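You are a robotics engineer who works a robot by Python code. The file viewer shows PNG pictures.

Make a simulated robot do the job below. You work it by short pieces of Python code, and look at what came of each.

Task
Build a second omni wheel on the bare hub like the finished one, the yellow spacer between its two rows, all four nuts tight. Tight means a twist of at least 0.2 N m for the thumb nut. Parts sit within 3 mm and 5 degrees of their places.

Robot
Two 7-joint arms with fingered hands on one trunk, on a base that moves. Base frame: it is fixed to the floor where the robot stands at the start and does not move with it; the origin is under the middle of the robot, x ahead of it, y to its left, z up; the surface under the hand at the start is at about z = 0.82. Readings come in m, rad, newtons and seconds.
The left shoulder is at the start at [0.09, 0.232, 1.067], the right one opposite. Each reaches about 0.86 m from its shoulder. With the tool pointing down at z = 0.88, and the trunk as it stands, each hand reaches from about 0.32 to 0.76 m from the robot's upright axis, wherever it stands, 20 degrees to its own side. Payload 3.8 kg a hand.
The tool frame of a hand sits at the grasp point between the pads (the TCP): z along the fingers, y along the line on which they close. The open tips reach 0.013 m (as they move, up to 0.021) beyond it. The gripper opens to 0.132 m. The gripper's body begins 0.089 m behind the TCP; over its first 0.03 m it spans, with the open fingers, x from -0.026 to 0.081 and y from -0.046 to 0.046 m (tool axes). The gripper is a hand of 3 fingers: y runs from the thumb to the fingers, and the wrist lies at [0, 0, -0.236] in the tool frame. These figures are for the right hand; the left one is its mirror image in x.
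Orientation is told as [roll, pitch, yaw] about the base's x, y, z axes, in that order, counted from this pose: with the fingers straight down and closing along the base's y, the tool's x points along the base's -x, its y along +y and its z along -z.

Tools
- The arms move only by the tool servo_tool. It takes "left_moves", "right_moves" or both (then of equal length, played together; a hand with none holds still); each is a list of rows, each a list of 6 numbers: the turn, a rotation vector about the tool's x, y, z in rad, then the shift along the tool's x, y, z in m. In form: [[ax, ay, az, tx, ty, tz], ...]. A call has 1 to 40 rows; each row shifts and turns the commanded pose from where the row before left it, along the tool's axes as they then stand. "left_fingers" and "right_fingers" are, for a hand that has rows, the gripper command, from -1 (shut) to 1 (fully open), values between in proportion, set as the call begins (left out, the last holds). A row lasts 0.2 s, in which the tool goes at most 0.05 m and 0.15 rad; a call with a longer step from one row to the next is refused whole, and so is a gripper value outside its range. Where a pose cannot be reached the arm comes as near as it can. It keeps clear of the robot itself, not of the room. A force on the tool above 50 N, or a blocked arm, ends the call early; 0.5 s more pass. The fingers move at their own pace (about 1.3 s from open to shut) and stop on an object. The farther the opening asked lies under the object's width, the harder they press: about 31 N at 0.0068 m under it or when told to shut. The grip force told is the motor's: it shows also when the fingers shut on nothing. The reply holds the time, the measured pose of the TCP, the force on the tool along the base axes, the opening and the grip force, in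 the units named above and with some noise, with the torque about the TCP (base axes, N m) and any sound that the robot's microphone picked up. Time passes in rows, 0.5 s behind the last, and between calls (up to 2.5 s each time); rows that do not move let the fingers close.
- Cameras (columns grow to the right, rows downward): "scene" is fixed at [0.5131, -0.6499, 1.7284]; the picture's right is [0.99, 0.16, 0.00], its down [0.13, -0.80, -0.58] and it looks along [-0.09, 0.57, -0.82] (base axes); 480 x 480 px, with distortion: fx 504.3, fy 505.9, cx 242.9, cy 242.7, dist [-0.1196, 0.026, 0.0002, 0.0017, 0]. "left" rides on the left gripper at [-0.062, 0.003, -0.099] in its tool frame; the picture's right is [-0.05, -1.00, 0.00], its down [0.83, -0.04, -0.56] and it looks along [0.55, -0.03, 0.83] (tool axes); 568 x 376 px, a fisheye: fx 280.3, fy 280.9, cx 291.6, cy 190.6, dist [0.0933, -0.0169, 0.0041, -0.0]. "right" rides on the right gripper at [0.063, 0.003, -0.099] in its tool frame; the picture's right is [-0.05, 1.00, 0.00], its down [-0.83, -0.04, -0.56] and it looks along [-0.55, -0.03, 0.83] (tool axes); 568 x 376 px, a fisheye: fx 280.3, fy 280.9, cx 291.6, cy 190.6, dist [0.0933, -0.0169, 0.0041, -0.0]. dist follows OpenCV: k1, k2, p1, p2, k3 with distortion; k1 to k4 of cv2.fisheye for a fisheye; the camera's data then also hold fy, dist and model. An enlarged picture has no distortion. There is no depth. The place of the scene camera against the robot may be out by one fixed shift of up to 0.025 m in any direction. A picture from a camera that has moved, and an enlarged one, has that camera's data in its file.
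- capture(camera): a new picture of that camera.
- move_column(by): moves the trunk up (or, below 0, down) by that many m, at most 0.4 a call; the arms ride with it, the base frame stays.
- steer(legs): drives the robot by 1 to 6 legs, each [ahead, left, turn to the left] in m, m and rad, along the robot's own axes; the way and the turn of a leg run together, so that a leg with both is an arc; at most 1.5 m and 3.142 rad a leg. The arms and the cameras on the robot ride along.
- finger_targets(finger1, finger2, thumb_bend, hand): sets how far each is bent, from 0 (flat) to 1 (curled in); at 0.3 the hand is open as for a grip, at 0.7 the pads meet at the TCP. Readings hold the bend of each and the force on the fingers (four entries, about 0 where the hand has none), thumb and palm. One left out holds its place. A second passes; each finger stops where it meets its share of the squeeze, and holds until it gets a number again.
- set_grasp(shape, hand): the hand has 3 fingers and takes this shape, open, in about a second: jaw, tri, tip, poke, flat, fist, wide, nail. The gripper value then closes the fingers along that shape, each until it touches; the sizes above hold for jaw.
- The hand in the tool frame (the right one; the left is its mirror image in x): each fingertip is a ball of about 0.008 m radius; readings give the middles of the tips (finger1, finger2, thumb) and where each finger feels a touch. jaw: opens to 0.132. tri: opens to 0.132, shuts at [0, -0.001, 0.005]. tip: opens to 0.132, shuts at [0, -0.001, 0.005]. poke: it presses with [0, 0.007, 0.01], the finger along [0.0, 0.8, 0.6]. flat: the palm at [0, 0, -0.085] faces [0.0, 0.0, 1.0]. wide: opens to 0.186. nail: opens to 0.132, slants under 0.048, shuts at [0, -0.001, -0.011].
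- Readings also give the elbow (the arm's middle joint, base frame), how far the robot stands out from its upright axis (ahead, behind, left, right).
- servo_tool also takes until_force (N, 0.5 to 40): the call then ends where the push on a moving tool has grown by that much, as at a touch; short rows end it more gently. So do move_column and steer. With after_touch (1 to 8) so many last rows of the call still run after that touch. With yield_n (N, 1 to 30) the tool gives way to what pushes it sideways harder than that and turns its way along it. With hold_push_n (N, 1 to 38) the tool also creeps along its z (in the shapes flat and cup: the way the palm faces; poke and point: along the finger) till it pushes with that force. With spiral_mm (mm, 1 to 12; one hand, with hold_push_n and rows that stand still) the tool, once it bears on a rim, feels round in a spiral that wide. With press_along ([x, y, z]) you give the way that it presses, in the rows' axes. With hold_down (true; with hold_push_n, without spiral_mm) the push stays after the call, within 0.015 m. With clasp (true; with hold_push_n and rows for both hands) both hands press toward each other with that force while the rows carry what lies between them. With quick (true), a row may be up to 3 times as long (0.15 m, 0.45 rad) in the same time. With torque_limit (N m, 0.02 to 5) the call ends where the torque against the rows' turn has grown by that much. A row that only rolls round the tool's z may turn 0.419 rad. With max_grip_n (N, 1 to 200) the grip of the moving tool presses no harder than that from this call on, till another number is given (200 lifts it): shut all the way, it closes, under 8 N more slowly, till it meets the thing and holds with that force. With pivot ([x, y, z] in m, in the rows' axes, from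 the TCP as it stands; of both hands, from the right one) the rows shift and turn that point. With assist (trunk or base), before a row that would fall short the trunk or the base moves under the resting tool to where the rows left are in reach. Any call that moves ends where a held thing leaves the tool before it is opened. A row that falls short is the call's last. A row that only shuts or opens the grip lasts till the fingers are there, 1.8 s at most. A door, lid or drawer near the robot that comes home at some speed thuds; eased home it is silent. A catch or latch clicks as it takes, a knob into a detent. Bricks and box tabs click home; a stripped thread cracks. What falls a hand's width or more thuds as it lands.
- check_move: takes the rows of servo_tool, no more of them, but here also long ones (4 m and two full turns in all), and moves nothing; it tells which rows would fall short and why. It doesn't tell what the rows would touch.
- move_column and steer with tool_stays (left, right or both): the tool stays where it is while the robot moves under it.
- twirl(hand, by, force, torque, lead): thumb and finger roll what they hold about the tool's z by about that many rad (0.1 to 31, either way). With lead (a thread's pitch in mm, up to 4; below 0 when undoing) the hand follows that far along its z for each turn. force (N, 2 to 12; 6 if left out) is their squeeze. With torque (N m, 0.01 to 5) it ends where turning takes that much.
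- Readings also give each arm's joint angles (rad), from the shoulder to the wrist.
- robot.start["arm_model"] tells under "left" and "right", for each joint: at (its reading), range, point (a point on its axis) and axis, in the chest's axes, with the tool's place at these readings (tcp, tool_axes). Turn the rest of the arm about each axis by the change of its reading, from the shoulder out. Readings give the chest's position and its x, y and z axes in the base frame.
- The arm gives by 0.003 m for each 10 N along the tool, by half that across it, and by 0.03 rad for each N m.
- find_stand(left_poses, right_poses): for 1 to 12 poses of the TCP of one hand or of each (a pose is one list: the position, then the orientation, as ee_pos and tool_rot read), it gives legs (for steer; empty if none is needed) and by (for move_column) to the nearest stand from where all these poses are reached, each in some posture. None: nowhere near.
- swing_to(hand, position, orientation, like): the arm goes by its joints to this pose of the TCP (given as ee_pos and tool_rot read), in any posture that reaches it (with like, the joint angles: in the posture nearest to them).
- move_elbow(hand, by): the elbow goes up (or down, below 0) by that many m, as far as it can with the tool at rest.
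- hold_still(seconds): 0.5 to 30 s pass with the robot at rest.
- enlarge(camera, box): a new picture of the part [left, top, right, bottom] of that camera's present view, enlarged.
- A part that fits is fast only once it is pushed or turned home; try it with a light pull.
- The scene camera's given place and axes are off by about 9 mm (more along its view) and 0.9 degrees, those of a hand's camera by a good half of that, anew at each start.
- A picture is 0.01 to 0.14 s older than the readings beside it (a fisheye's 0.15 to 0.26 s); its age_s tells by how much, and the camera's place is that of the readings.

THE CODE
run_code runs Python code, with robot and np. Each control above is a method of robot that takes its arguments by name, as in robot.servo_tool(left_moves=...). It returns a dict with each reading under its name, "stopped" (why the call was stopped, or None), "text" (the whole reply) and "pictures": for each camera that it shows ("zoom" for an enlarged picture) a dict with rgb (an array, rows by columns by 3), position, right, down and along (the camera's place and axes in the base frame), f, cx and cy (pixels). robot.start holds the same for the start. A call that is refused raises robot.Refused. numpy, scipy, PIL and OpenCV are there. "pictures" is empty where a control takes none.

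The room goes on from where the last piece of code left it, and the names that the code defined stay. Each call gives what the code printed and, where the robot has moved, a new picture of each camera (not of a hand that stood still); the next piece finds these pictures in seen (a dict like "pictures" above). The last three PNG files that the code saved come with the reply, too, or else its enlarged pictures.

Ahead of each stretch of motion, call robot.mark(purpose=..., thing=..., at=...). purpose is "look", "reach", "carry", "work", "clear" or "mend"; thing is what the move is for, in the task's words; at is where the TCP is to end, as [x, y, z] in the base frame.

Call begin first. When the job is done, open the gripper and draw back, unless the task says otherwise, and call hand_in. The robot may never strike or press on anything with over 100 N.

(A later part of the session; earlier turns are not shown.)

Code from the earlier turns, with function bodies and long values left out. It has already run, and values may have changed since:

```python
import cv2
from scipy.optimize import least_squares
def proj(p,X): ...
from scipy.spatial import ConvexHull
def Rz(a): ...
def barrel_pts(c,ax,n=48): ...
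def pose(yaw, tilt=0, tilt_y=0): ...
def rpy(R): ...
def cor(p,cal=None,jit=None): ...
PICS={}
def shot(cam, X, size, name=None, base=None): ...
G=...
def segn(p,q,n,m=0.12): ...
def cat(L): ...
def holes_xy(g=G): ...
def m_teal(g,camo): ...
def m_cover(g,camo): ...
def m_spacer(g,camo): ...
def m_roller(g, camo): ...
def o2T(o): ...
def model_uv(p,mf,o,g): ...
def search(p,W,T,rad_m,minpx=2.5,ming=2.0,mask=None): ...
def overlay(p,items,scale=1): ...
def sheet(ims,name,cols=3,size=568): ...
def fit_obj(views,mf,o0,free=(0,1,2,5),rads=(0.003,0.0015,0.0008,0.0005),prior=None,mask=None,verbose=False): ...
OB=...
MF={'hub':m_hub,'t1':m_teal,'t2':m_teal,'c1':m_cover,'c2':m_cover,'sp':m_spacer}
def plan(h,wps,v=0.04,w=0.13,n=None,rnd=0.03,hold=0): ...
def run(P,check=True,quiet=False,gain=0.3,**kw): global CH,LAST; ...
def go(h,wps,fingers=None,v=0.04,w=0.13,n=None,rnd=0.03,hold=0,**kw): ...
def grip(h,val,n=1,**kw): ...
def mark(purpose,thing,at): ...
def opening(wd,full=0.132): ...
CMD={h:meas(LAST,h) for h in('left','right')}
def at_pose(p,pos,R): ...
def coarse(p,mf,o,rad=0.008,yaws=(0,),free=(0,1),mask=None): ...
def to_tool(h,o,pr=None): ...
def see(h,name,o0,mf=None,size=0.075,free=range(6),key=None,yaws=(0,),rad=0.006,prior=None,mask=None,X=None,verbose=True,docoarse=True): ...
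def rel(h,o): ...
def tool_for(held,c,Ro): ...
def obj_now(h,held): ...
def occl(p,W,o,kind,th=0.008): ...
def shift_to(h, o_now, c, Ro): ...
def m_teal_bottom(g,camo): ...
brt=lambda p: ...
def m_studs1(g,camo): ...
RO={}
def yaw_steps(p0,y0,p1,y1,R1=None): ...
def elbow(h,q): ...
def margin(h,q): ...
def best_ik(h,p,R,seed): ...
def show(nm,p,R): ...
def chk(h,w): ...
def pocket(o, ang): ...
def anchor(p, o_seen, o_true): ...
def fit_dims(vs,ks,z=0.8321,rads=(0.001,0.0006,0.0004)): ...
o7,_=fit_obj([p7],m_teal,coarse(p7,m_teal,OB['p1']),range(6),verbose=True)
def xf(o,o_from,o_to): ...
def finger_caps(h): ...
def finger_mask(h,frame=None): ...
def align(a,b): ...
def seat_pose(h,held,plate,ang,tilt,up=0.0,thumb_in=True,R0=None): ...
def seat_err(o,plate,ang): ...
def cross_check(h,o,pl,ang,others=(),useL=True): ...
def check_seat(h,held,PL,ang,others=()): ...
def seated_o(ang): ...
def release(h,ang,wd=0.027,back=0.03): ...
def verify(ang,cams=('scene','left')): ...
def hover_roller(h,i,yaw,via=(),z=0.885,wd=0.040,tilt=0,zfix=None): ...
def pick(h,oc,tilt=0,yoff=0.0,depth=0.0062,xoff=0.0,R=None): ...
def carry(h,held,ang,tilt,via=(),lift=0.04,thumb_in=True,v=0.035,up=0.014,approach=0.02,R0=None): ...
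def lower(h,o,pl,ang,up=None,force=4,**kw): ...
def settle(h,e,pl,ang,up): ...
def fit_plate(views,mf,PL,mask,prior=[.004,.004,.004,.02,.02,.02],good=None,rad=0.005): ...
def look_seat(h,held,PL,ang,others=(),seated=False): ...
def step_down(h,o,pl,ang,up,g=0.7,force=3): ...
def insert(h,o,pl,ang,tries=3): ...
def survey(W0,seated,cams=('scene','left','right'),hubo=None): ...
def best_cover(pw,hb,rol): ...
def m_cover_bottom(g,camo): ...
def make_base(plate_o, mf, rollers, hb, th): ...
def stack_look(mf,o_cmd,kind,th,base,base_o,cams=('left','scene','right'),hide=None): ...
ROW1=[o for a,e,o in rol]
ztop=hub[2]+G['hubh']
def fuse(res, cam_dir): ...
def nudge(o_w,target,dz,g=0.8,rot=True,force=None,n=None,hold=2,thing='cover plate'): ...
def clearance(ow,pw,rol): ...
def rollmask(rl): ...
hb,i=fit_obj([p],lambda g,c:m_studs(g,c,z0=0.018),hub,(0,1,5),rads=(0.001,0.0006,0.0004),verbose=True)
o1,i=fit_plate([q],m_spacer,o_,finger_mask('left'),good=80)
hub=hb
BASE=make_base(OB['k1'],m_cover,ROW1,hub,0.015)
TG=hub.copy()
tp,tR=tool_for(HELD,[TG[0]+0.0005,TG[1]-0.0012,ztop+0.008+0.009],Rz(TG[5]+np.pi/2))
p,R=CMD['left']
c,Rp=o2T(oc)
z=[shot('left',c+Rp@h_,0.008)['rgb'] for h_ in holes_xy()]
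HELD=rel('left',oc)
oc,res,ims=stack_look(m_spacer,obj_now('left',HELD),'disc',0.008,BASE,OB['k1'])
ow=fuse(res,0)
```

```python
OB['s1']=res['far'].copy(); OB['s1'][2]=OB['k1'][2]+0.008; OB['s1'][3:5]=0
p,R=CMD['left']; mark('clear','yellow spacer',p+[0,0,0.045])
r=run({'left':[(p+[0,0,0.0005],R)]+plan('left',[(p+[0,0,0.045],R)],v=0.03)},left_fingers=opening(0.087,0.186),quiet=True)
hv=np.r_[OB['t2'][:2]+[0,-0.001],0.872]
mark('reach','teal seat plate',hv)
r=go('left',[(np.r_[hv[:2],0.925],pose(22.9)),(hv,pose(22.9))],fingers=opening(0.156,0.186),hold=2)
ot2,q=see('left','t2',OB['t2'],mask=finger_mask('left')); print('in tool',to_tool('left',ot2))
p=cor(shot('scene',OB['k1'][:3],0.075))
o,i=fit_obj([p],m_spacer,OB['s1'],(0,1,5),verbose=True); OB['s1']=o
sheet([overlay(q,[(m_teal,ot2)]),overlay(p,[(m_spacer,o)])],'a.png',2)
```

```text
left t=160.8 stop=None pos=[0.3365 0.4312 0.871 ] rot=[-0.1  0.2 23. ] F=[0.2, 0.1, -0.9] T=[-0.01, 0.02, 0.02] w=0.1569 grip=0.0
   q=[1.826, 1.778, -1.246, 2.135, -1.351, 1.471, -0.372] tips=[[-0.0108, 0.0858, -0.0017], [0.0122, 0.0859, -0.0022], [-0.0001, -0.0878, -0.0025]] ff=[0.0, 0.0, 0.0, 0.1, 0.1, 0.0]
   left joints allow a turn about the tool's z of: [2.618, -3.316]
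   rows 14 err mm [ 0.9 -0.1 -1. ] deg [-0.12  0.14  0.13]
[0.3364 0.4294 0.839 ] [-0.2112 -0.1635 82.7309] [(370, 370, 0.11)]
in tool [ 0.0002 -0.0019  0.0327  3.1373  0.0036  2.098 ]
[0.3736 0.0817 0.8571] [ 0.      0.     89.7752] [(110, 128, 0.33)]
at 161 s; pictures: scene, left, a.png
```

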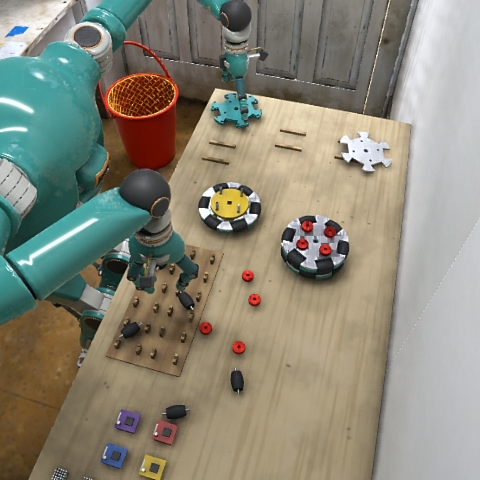

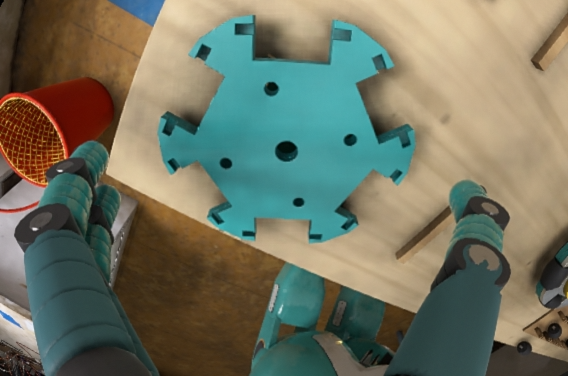

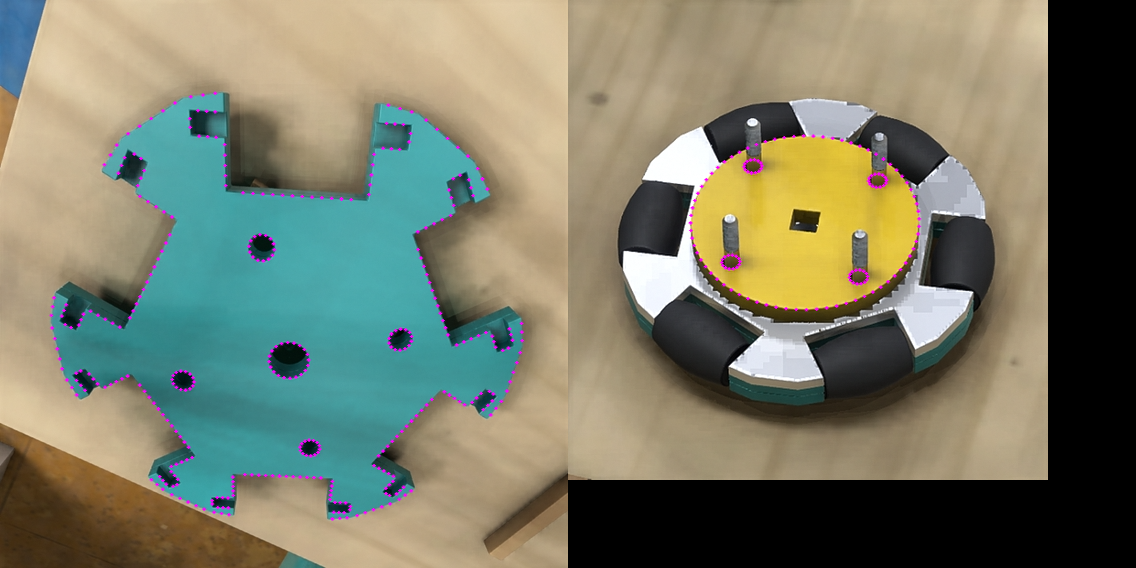

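```python
Rg=pose(np.degrees(ot2[5])-60); tg=ot2[:3]-Rg@np.array([0.0003,-0.0003,-0.0018])
mark('reach','teal seat plate',tg)
r=go('left',[(tg+[0,0,0.015],Rg),(tg,Rg)],v=0.02,quiet=True); print(r['left_contact_force'])
r=grip('left',opening(0.125,0.186),n=4,max_grip_n=14)
o1,q=see('left','t2',ot2,mask=finger_mask('left')); print('in tool',to_tool('left',o1))
assert 0.128<r['left_width']<0.14 and r['left_finger_force']>10
HELD=rel('left',o1); HELD=(HELD[0]+[0,0,0.0017],HELD[1])
TG=hub.copy(); TG[3:5]=0; TG[5]+=np.pi/2; TG[:2]-=0.0002
tp,tR=tool_for(HELD,[TG[0]-0.0005,TG[1]-0.0016,ztop+0.010+0.009],Rz(TG[5])); print(np.degrees(rpy(tR)))
p,R=CMD['left']; mark('carry','teal seat plate',tp)
r=go('left',[([p[0],p[1],0.925],R),([tp[0],tp[1],0.93],tR),(tp,tR)],v=0.035,w=0.12,rnd=0.025,hold=2)
def hide_sp(p,W): return occl(p,W,OB['s1'],'disc',0.008)
oc,res,ims=stack_look(m_teal,obj_now('left',HELD),'plate',0.010,BASE,OB['k1'],hide=hide_sp); ow=fuse(res,np.radians(30)); print(np.round((ow-TG)[:3]*1000,2),np.degrees((ow-TG)[3:]))
sheet(ims,'a.png')
```

```text
[-0.1, -0.5, -1.0]
left t=163.5 stop=None pos=[0.3369 0.4308 0.8385] rot=[-0.3  0.1 23.1] F=[0.8, 0.3, 2.1] T=[-0.05, -0.04, -0.03] w=0.1328 grip=13.5
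   q=[1.759, 1.756, -1.274, 2.149, -1.414, 1.395, -0.353] tips=[[-0.012, 0.0752, 0.0039], [0.0122, 0.0754, 0.0046], [0.0001, -0.0767, 0.0029]] ff=[6.8, 6.5, 0.1, 0.0, 12.8, 0.0]
   left joints allow a turn about the tool's z of: [2.618, -3.316]
   rows 4 err mm [0.6 1.  1.5] deg [-0.25 -0.06  0.34]
[0.3369 0.4297 0.8374] [-0.0806 -0.121  82.667 ] [(349, 370, 0.15)]
in tool [-0.0002 -0.0006  0.0001  3.1399  0.0045  2.0977]
[-0.1741  0.2129 29.9201]
left t=167.1 stop=None pos=[0.3711 0.0796 0.8994] rot=[-0.1 -0.1 29.7] F=[0.0, -0.4, -0.6] T=[-0.05, 0.03, 0.03] w=0.1325 grip=13.9
   q=[2.183, 0.728, -1.311, 1.733, -1.379, 1.593, 0.442] tips=[[-0.0122, 0.0764, 0.0047], [0.0122, 0.0751, 0.0036], [0.0001, -0.0756, 0.0045]] ff=[6.9, 7.0, 0.1, 0.1, 13.1, 0.0]
   left joints allow a turn about the tool's z of: [3.316, -2.618]
   rows 17 err mm [-1.8 -1.4 -2.6] deg [ 0.26 -0.23 -0.18]
left: held [(340, 370, 0.26)] in tool [-0.34  0.11  1.8 ]
left base [(89, 922, 0.46)] [ 0.88 -1.13  2.34] [ 0.02  0.77 -0.32]
scene base [(227, 922, 0.32)] [ 0.18 -0.15  0.  ] [ 0.    0.   -0.03]
right base [(237, 922, 0.41)] [-0.57  0.31  0.79] [ 0.1  -0.4   0.21]
far cameras [(287, 370, 0.19), (237, 370, 0.44)]
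left offset mm [-2.5   0.24 47.98] deg [ 1.99  1.24 89.99]
far offset mm [-2.1  -0.22 49.28] deg [ 2.65  1.24 89.8 ]
[-2.48 -0.12 63.86] [2.3179 1.2399 0.1615]
at 167 s; pictures: scene, left, a.png
```

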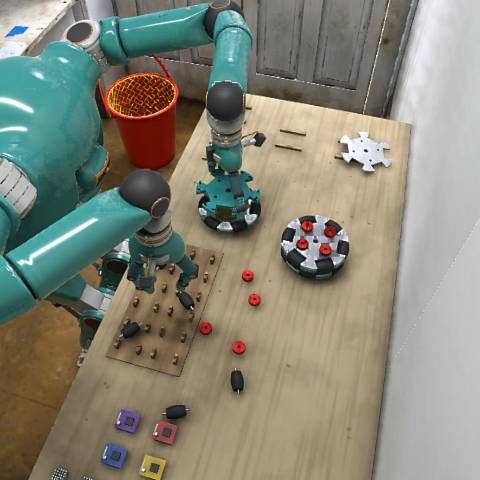

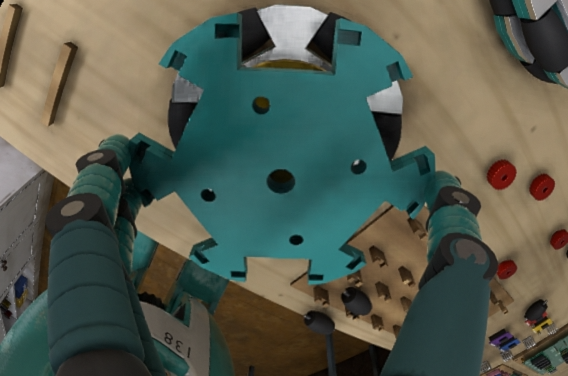

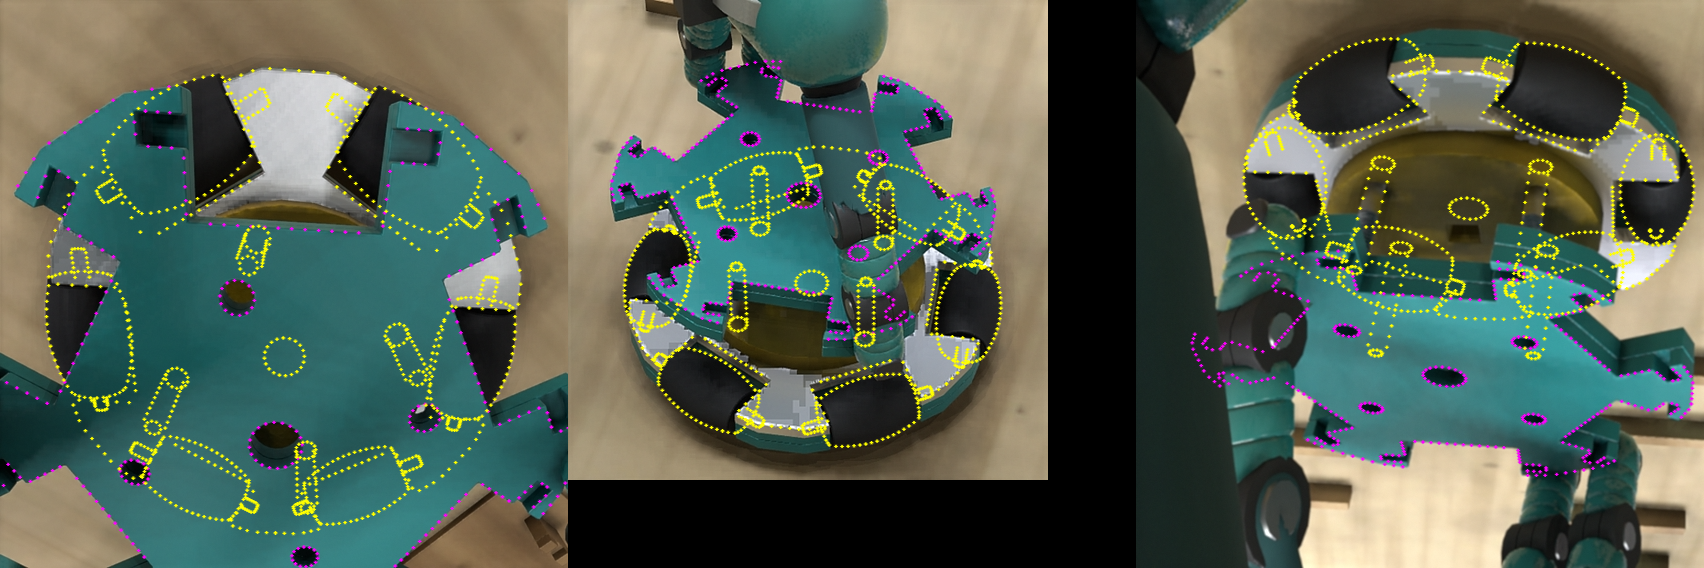

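```python
HELD=rel('left',oc); ow=res['far'].copy(); print(to_tool('left',oc))
nudge(ow,TG,-0.0045,g=0.7,thing='teal seat plate')
oc,res,ims=stack_look(m_teal,obj_now('left',HELD),'plate',0.010,BASE,OB['k1'],hide=hide_sp); ow=res['far'].copy(); print(np.round((ow-TG)[:3]*1000,2),np.degrees((ow-TG)[3:])); print(to_tool('left',oc))
c,Rp=o2T(oc); z=[shot('left',c+Rp@holes_xy()[k],0.008)['rgb'] for k in(2,3)]
sheet([(255*(a/255.)**0.6).astype(np.uint8) for a in z]+ims,'a.png')
```

```text
[-0.0003  0.0001  0.0018 -3.094  -0.0182  2.0975]
moved None [0.3735, 0.0809, 0.8956] [1.4, 0.7, -0.5] [0.04, -0.02, -0.02]
left: held [(340, 370, 0.21)] in tool [-0.36  0.58  1.3 ]
left base [(78, 922, 0.46)] [ 1.08 -0.62  1.74] [-0.09  0.95 -0.37]
scene base [(214, 922, 0.3)] [ 0.13 -0.12  0.  ] [0.   0.   0.02]
right base [(228, 922, 0.43)] [-0.71  0.48  1.  ] [ 0.12 -0.43  0.21]
far cameras [(285, 370, 0.21), (227, 370, 0.43)]
left offset mm [-1.37  0.55 44.59] deg [-3.16 -1.79 90.06]
far offset mm [-0.71  0.73 45.64] deg [-2.32 -1.77 89.86]
[-0.98  0.27 60.87] [-2.3228 -1.7679  0.1234]
[-0.0004  0.0006  0.0013 -3.1391  0.0133  2.0981]
at 168 s; pictures: scene, left, a.png
```

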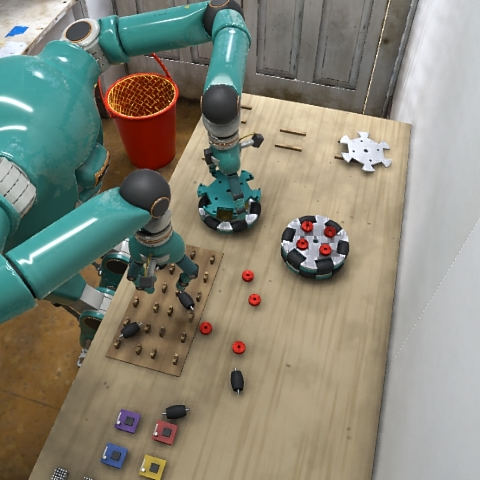

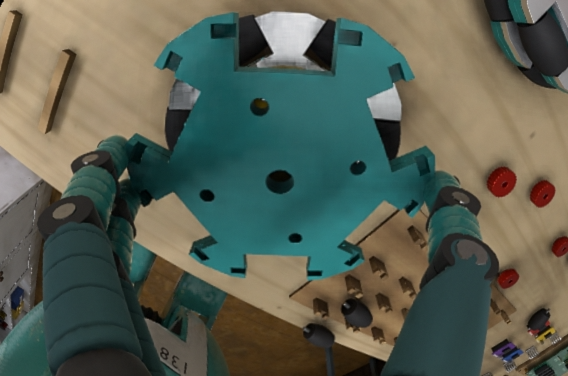

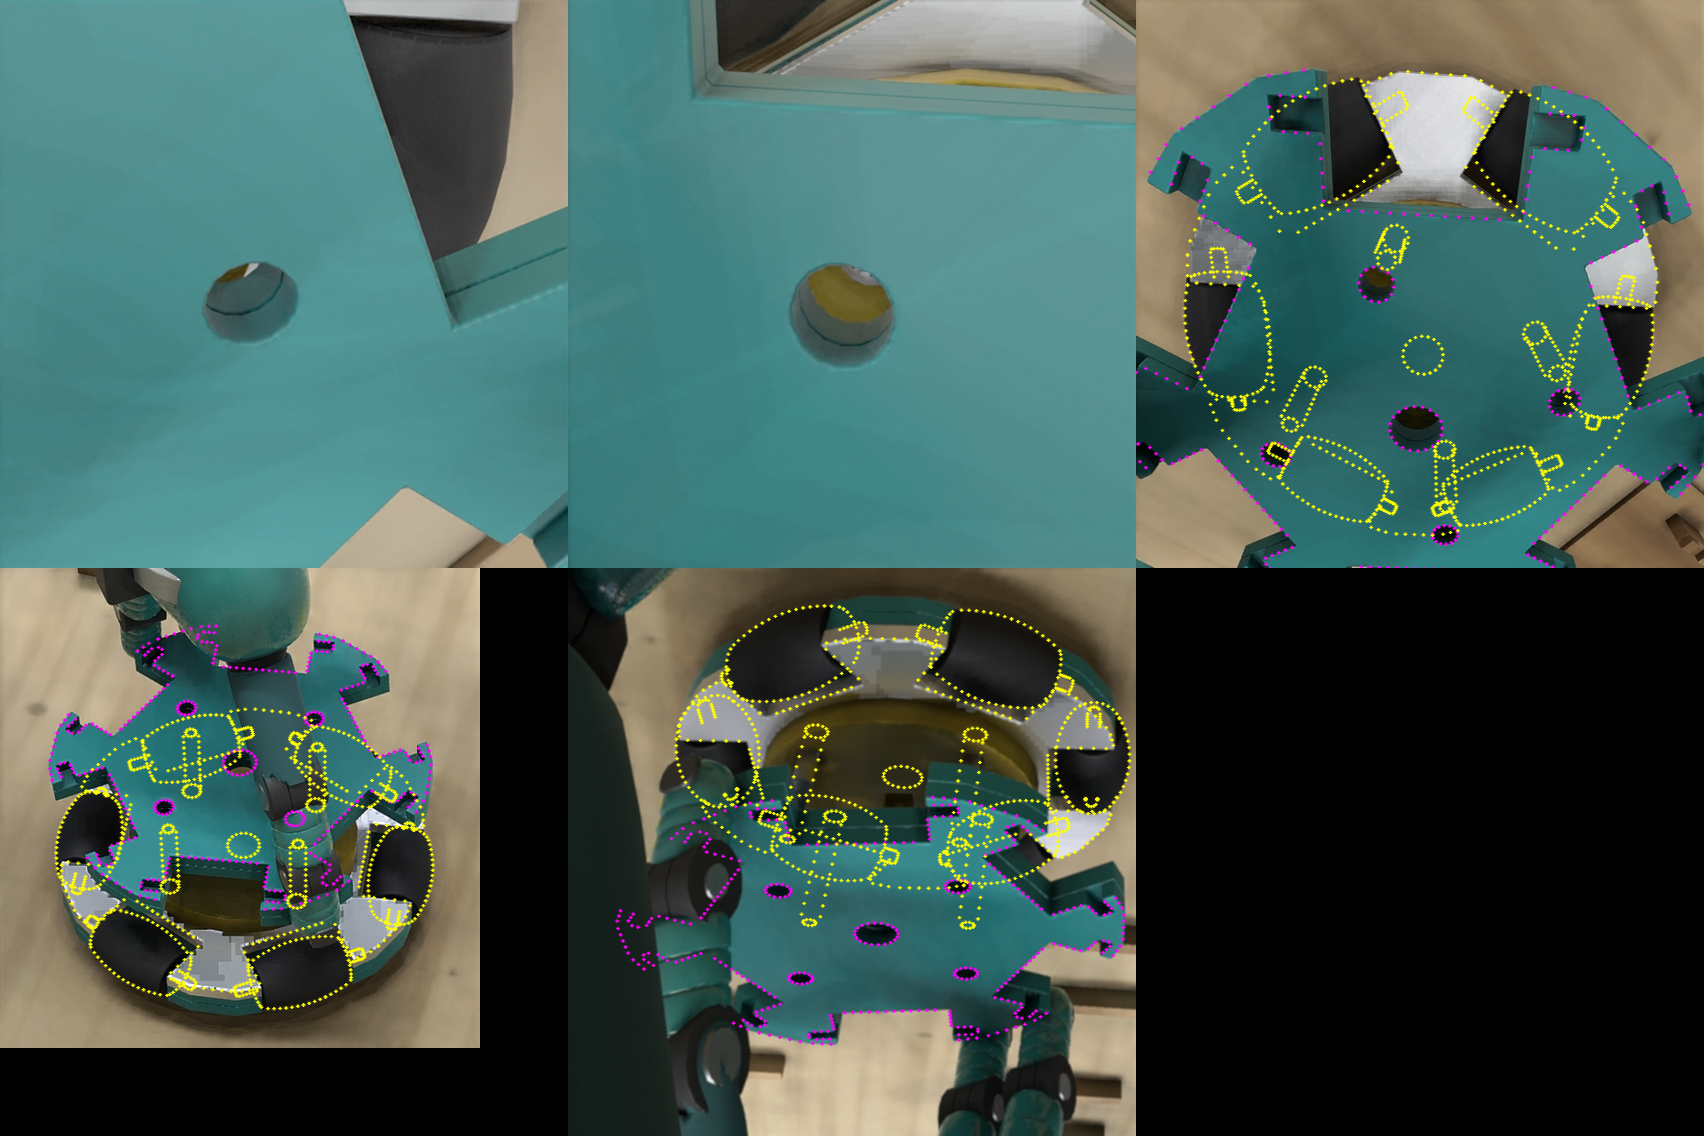

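```python
HELD=rel('left',oc)
nudge(ow,TG,-0.0012,g=0.8,thing='teal seat plate',hold=3)
oc,res,ims=stack_look(m_teal,obj_now('left',HELD),'plate',0.010,BASE,OB['k1'],hide=hide_sp); ow=res['far'].copy(); print(np.round((ow-TG)[:3]*1000,2),np.degrees((ow-TG)[3:])); print(to_tool('left',oc))
```

```text
moved None [0.3749, 0.0807, 0.8947] [-0.4, 0.3, -1.2] [0.0, 0.02, 0.02]
left: held [(341, 370, 0.22)] in tool [-0.37  0.61  1.31]
left base [(72, 922, 0.4)] [ 0.74 -0.76  2.78] [ 0.03  0.7  -0.45]
scene base [(216, 922, 0.24)] [-0.01  0.05  0.  ] [0.   0.   0.02]
right base [(239, 922, 0.41)] [-0.58  0.54  0.76] [ 0.1  -0.45  0.17]
far cameras [(290, 370, 0.16), (239, 370, 0.43)]
left offset mm [-0.04  0.6  42.36] deg [-0.86 -0.09 90.02]
far offset mm [ 0.47  0.49 43.56] deg [-0.1  -0.04 89.83]
[ 0.2   0.03 58.78] [-0.0961 -0.0428  0.1013]
[-0.0004  0.0006  0.0013 -3.1396  0.0136  2.0979]
at 170 s; pictures: scene, 1149_zoom.png, 1151_zoom.png, 1153_zoom.png
```

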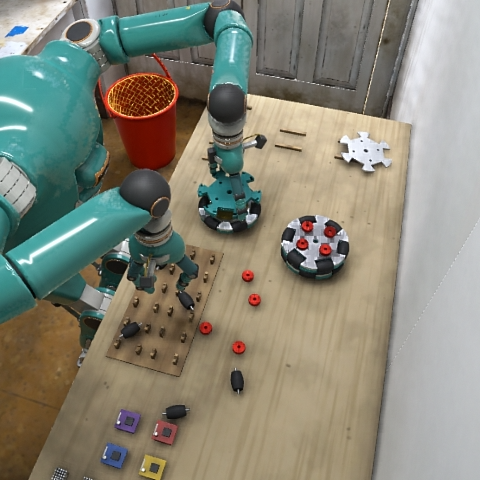

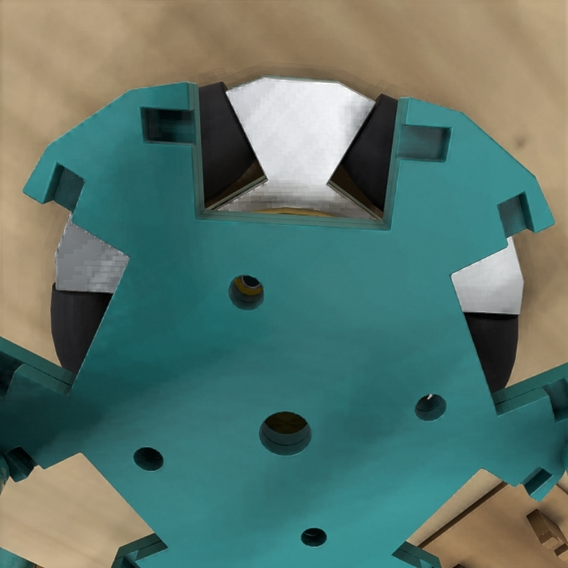

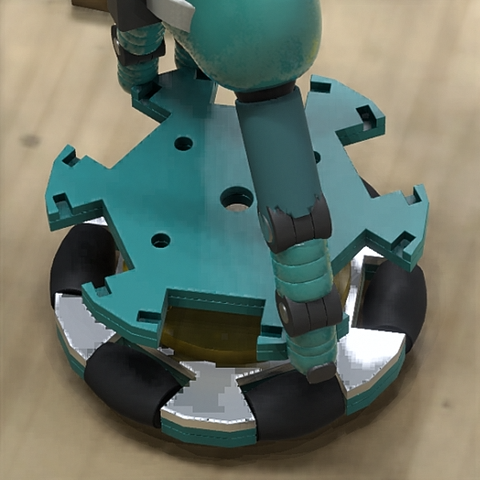

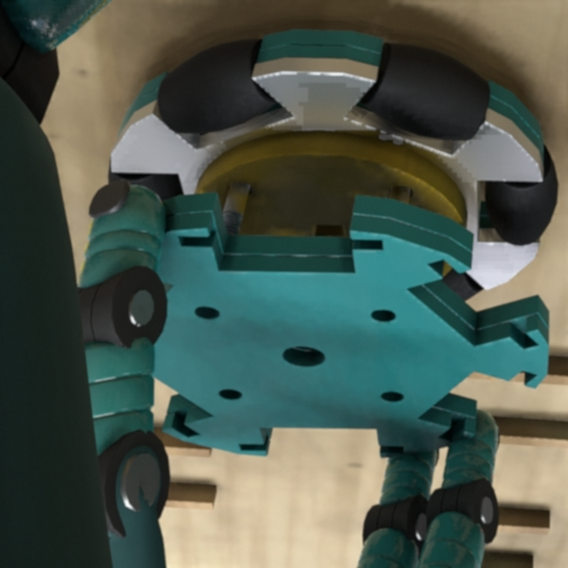

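```python
HELD=rel('left',oc)
r=nudge(ow,TG,-0.0265,g=0.5,rot=False,force=5,thing='teal seat plate',n=9)
oc,res,ims=stack_look(m_teal,obj_now('left',HELD),'plate',0.010,BASE,OB['k1'],hide=hide_sp); ow=res['far'].copy(); print(np.round((ow-TG)[:3]*1000,2),np.degrees((ow-TG)[3:]))
```

```text
moved None [0.375, 0.0803, 0.8696] [-0.1, -0.7, 0.3] [0.05, -0.01, 0.0]
left: held [(318, 370, 0.25)] in tool [-0.38  0.67  1.49]
left base [(164, 922, 0.3)] [ 0.98 -1.28  0.43] [ 0.09 -0.02 -0.24]
scene base [(209, 922, 0.18)] [0.03 0.02 0.  ] [ 0.    0.   -0.03]
right base [(204, 922, 0.44)] [-0.67  0.16  1.11] [ 0.09 -0.24  0.2 ]
far cameras [(276, 370, 0.21), (250, 370, 0.34)]
left offset mm [ 0.13  1.16 18.02] deg [-0.01  0.15 89.8 ]
far offset mm [ 0.02  1.19 17.74] deg [-0.12  0.07 89.8 ]
[-0.25  0.73 32.96] [-0.1218  0.0656  0.068 ]
at 172 s; pictures: scene, left, 1160_zoom.png, 1162_zoom.png, 1164_zoom.png
```

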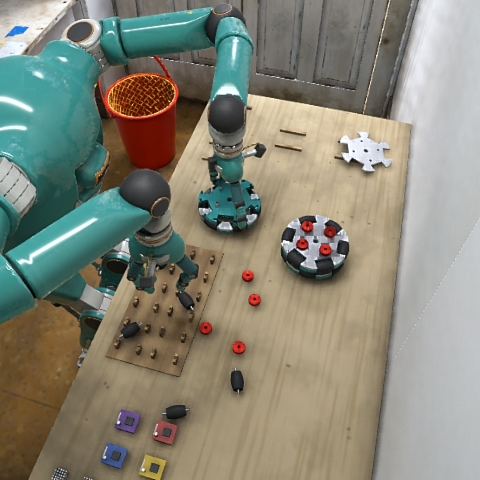

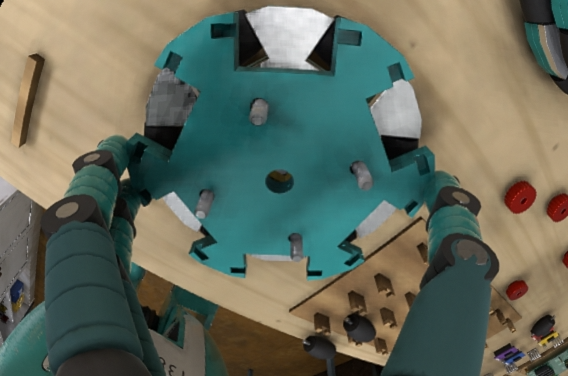

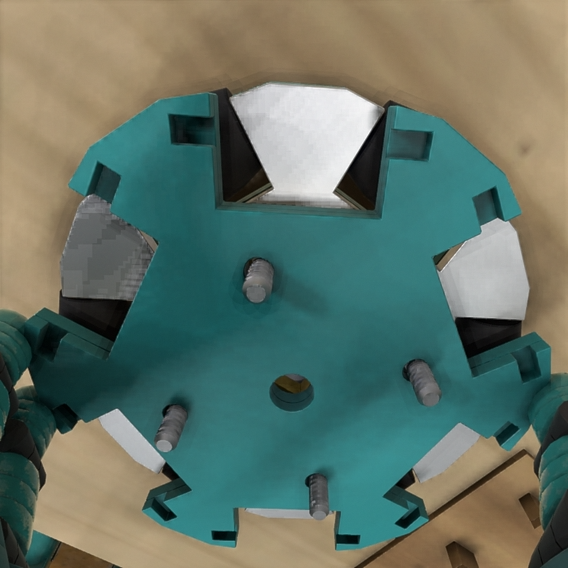

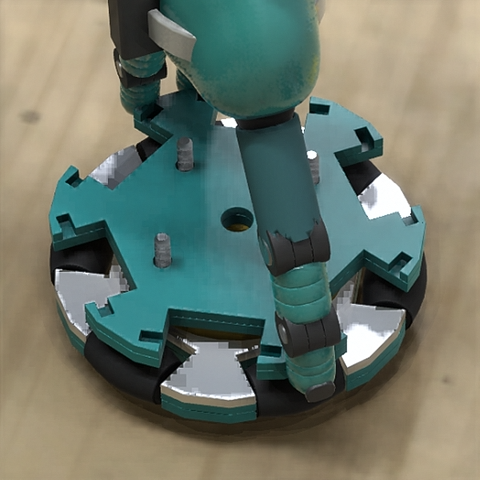

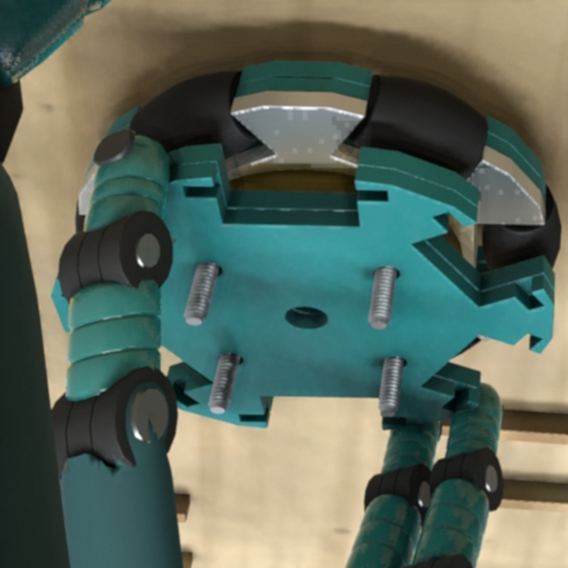

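```python
p,R=CMD['left']; tg=p+[0.0001,-0.0007,0]; mark('carry','teal seat plate',tg)
r=run({'left':[(tg,R)]},gain=0,quiet=True)
p,R=CMD['left']; park=np.array([0.49,0.42,0.99]); mark('clear','teal seat plate',park)
r=run({'left':[(p,R)]+plan('left',[(p+[0,0,0.06],R),(park,pose(68))],v=0.04,rnd=0.03)+[(park,pose(68))]*2},left_fingers=opening(0.150,0.186))
OB['p2']=res['far'].copy(); OB['p2'][2]=OB['k1'][2]+0.018; OB['p2'][3:5]=0; MF['p2']=m_teal
CURP='p2'; SEATED=[]
pw,hb,_,vs=survey(OB['p2'],[]); OB['p2']=pw; hub=hb
# rack pictures
rk=[cor(shot('scene',[0.27,-0.09,0.83],0.07)),cor(shot('scene',[0.27,-0.22,0.83],0.08))]
for i in(3,4,5): rk.append(at_pose(shot('right',RO[i][:3],0.05),*CMD['right']))
sheet([v['rgb'] for v in rk]+[overlay(vs[1],[(m_teal,pw)])],'a.png')
```

```text
left t=176.4 stop=None pos=[0.4905 0.4187 0.9908] rot=[ 0.  -0.2 67.9] F=[-0.1, 0.2, -0.7] T=[0.02, 0.01, -0.01] w=0.1483 grip=0.0
   q=[2.15, 1.326, -1.279, 1.351, -1.363, 1.82, 0.157] tips=[[-0.0121, 0.0828, -0.0006], [0.0115, 0.0828, -0.0005], [0.0002, -0.0849, -0.0006]] ff=[0.0, 0.0, 0.0, 0.0, 0.1, 0.0]
   left joints allow a turn about the tool's z of: [3.142, -2.793]
   rows 16 err mm [ 0.5 -1.3  0.8] deg [ 0.21 -0.09 -0.1 ]
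scene [(356, 370, 0.18)]
left [(356, 370, 0.23)]
right [(324, 370, 0.33)]
plate [0.3745 0.0825 0.8671] 89.71520087592084 studs [0.3743 0.0821 0.8338] -0.2442935583697913 [(119, 120, 0.27), (116, 120, 0.29), (113, 120, 0.38)]
at 176 s; pictures: scene, left, a.png
```

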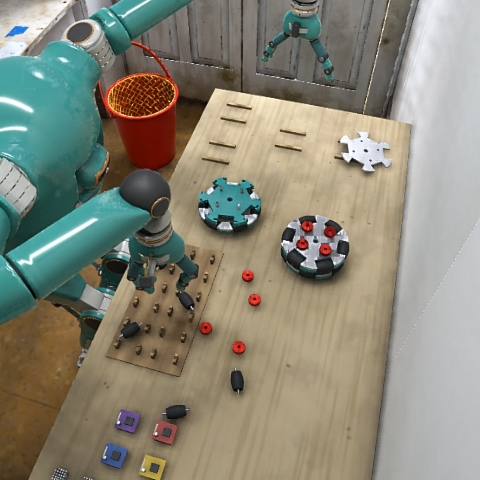

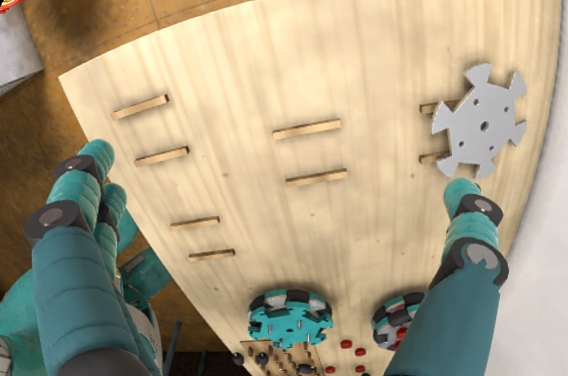

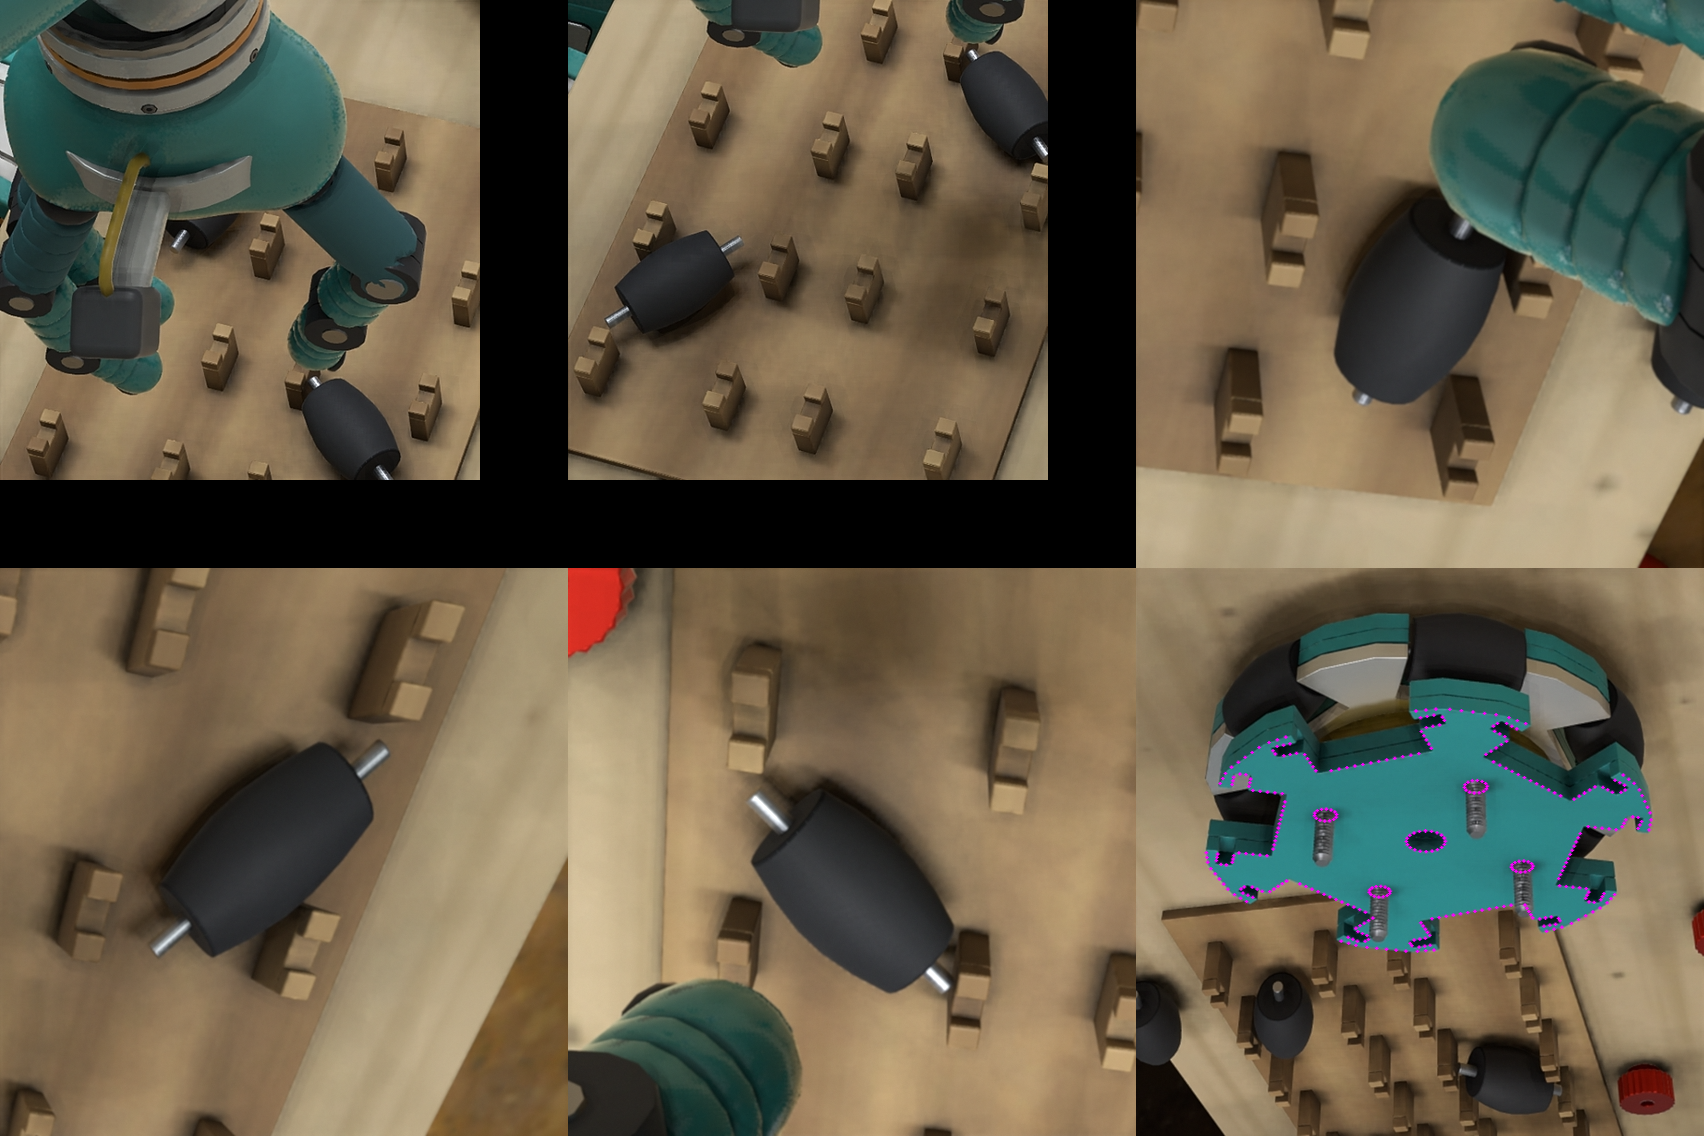

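```python
G.update(px1=0.056,px2=0.012,pw=0.003,pl=0.008,pn=0.003,pp=0.048)
def posts(g): return [(x,(j-2.5)*g['pp']) for x in(g['px1'],g['px2'],-g['px2'],-g['px1']) for j in range(6)]
def m_rack(g,camo):
    L=[]
    for s in(1,-1):
        a,b=s*g['pn'],s*g['pl']; w=g['pw']
        L+=[segn([-w,a,0],[w,a,0],2,0.3),segn([-w,b,0],[w,b,0],2,0.3),segn([w,a,0],[w,b,0],2,0.3),segn([-w,a,0],[-w,b,0],2,0.3)]
    P,T=cat(L); return np.concatenate([P+[x,y,0] for x,y in posts(g)]),np.tile(T,(24,1))
RK=np.r_[0.2864,-0.1686,0.840,0,0,np.radians(-7.0)]
pA=cor(PICS['1_rackA_scene']); pB=cor(PICS['1_rackB_scene']); pR=anchor(cor(PICS['7_rackA_right']),o7,np.r_[0.3736,0.0817,0.8441,0,0,np.radians(-0.21)])
ims=[]
for p in(pA,pB,pR,rk[4],rk[3]): ims.append(overlay(p,[(m_rack,RK)]))
sheet(ims,'a.png')
```

```text
at 176 s; pictures: a.png
```

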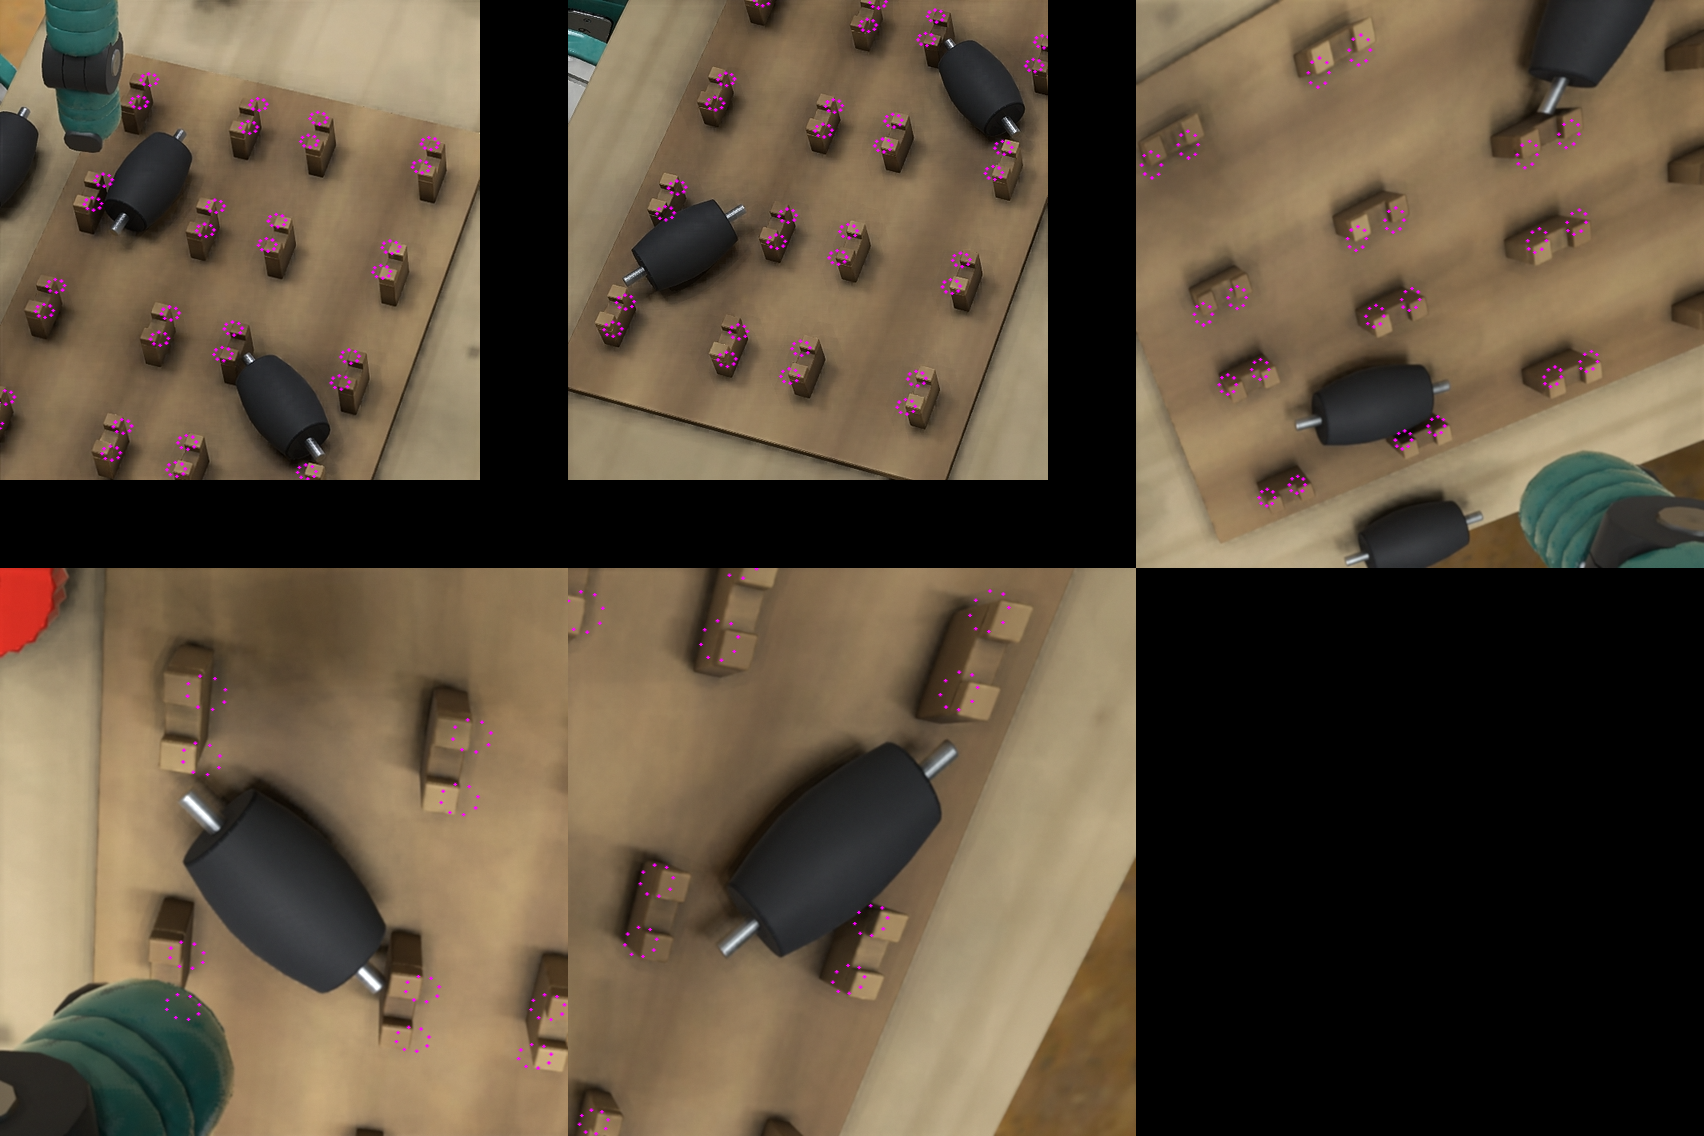

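```python
G.update(px1=0.0585,px2=0.0145); RK[2]=0.842
ks=['px1','px2','pw','pl','pn','pp']; vsr=[pA,pB,pR]
x=np.r_[RK[[0,1,2,5]],[G[k] for k in ks]]
def partsR(x): o=RK.copy(); o[[0,1,2,5]]=x[:4]; g=dict(G); g.update(zip(ks,x[4:])); return o,g
for rad in(0.0015,0.0012,0.001,0.0007,0.0005):
    o,g=partsR(x); M=[search(p,*model_uv(p,m_rack,o,g),rad) for p in vsr]
    f=lambda x:np.concatenate([((proj(p,model_uv(p,m_rack,*partsR(x))[0])-q)*n).sum(1)[ok] for p,(q,n,ok,sc) in zip(vsr,M)])
    s=least_squares(f,x,loss='cauchy',x_scale=[.001,.001,.001,.01]+[.0005]*6); x=s.x
RK,g=partsR(x); G.update(g); print(RK,{k:round(G[k]*1000,1) for k in ks},np.median(np.abs(s.fun)))
ims=[overlay(p,[(m_rack,RK)]) for p in(pA,pR,rk[4])]
# rollers on the rack, with the right camera anchored to the rack
for i,p in((5,rk[4]),(4,rk[3])):
    ro,inf=fit_obj([p],m_rack,coarse(p,m_rack,RK,0.003),(0,1,2),rads=(0.001,0.0006),verbose=True); pa=anchor(p,ro,RK)
    RO[i],inf=fit_obj([pa,pB],m_roller,RO[i],(0,1,2,4,5),rads=(0.0015,0.001,0.0006),verbose=True)
RO[3],inf=fit_obj([pR,pA],m_roller,RO[3],(0,1,2,4,5),rads=(0.0015,0.001,0.0006),verbose=True)
def post_dist(P):
    c,R=o2T(RK); Q=(np.atleast_2d(P)-c)@R; C=np.array(posts(G))
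    d=np.abs(Q[:,None,:2]-C[None])-[G['pw'],G['pl']]; dz=np.broadcast_to(Q[:,None,2:3],d.shape[:2]+(1,))
    return np.linalg.norm(np.maximum(np.concatenate([d,dz],2),0),axis=2).min(1)
def plan_img(i):
    im=np.full((500,500,3),255,np.uint8); c=RO[i][:2]; px=lambda P:np.round(np.c_[250-(P[:,1]-c[1])*4000,250-(P[:,0]-c[0])*4000]).astype(np.int32)
    for x_,y_ in posts(G):
        P=np.array([[x_+a*G['pw'],y_+b*G['pl'],0] for a,b in((1,1),(1,-1),(-1,-1),(-1,1))])@Rz(RK[5]).T+RK[:3]; cv2.fillPoly(im,[px(P)],(160,100,40))
    for j in(2,3,4,5):
        ax=o2T(RO[j])[1][:,0]; uv=px(barrel_pts(RO[j][:3],ax)); cv2.fillPoly(im,[uv[ConvexHull(uv).vertices]],(50,50,50)); cv2.line(im,*map(tuple,px(np.array([RO[j][:3]-ax*.025,RO[j][:3]+ax*.025]))),(120,120,120),14)
    R=o2T(RO[i])[1]
    for sgn,col in((1,(0,160,0)),(-1,(255,0,0))):
        for t in([0,-0.023],[0.012,0.0215],[-0.012,0.0215]):
            cv2.circle(im,tuple(px((RO[i][:3]+R@np.r_[t[0],sgn*t[1],0])[None])[0]),32,col,2)
    return im
sheet(ims+[plan_img(i) for i in(3,4,5)],'a.png')
```

```text
[ 0.286  -0.1685  0.8417  0.      0.     -0.1234] {'px1': np.float64(59.2), 'px2': np.float64(15.1), 'pw': np.float64(2.8), 'pl': np.float64(7.9), 'pn': np.float64(3.1), 'pp': np.float64(47.2)} 0.15072500791449087
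[ 0.2867 -0.1695  0.8423] [ 0.      0.     -7.0713] [(62, 384, 0.34)]
[ 0.3253 -0.1675  0.8361] [  0.       0.5385 133.7214] [(72, 88, 0.31), (68, 88, 0.18)]
[ 0.2865 -0.1702  0.8422] [ 0.      0.     -7.0713] [(42, 384, 0.43)]
[ 0.2303 -0.2476  0.8346] [ 0.     -0.3772 45.1608] [(57, 88, 0.47), (77, 88, 0.33)]
[ 0.2556 -0.0804  0.8356] [ 0.     -0.1876 72.9617] [(69, 88, 0.36), (80, 88, 0.13)]
at 176 s; pictures: a.png
```

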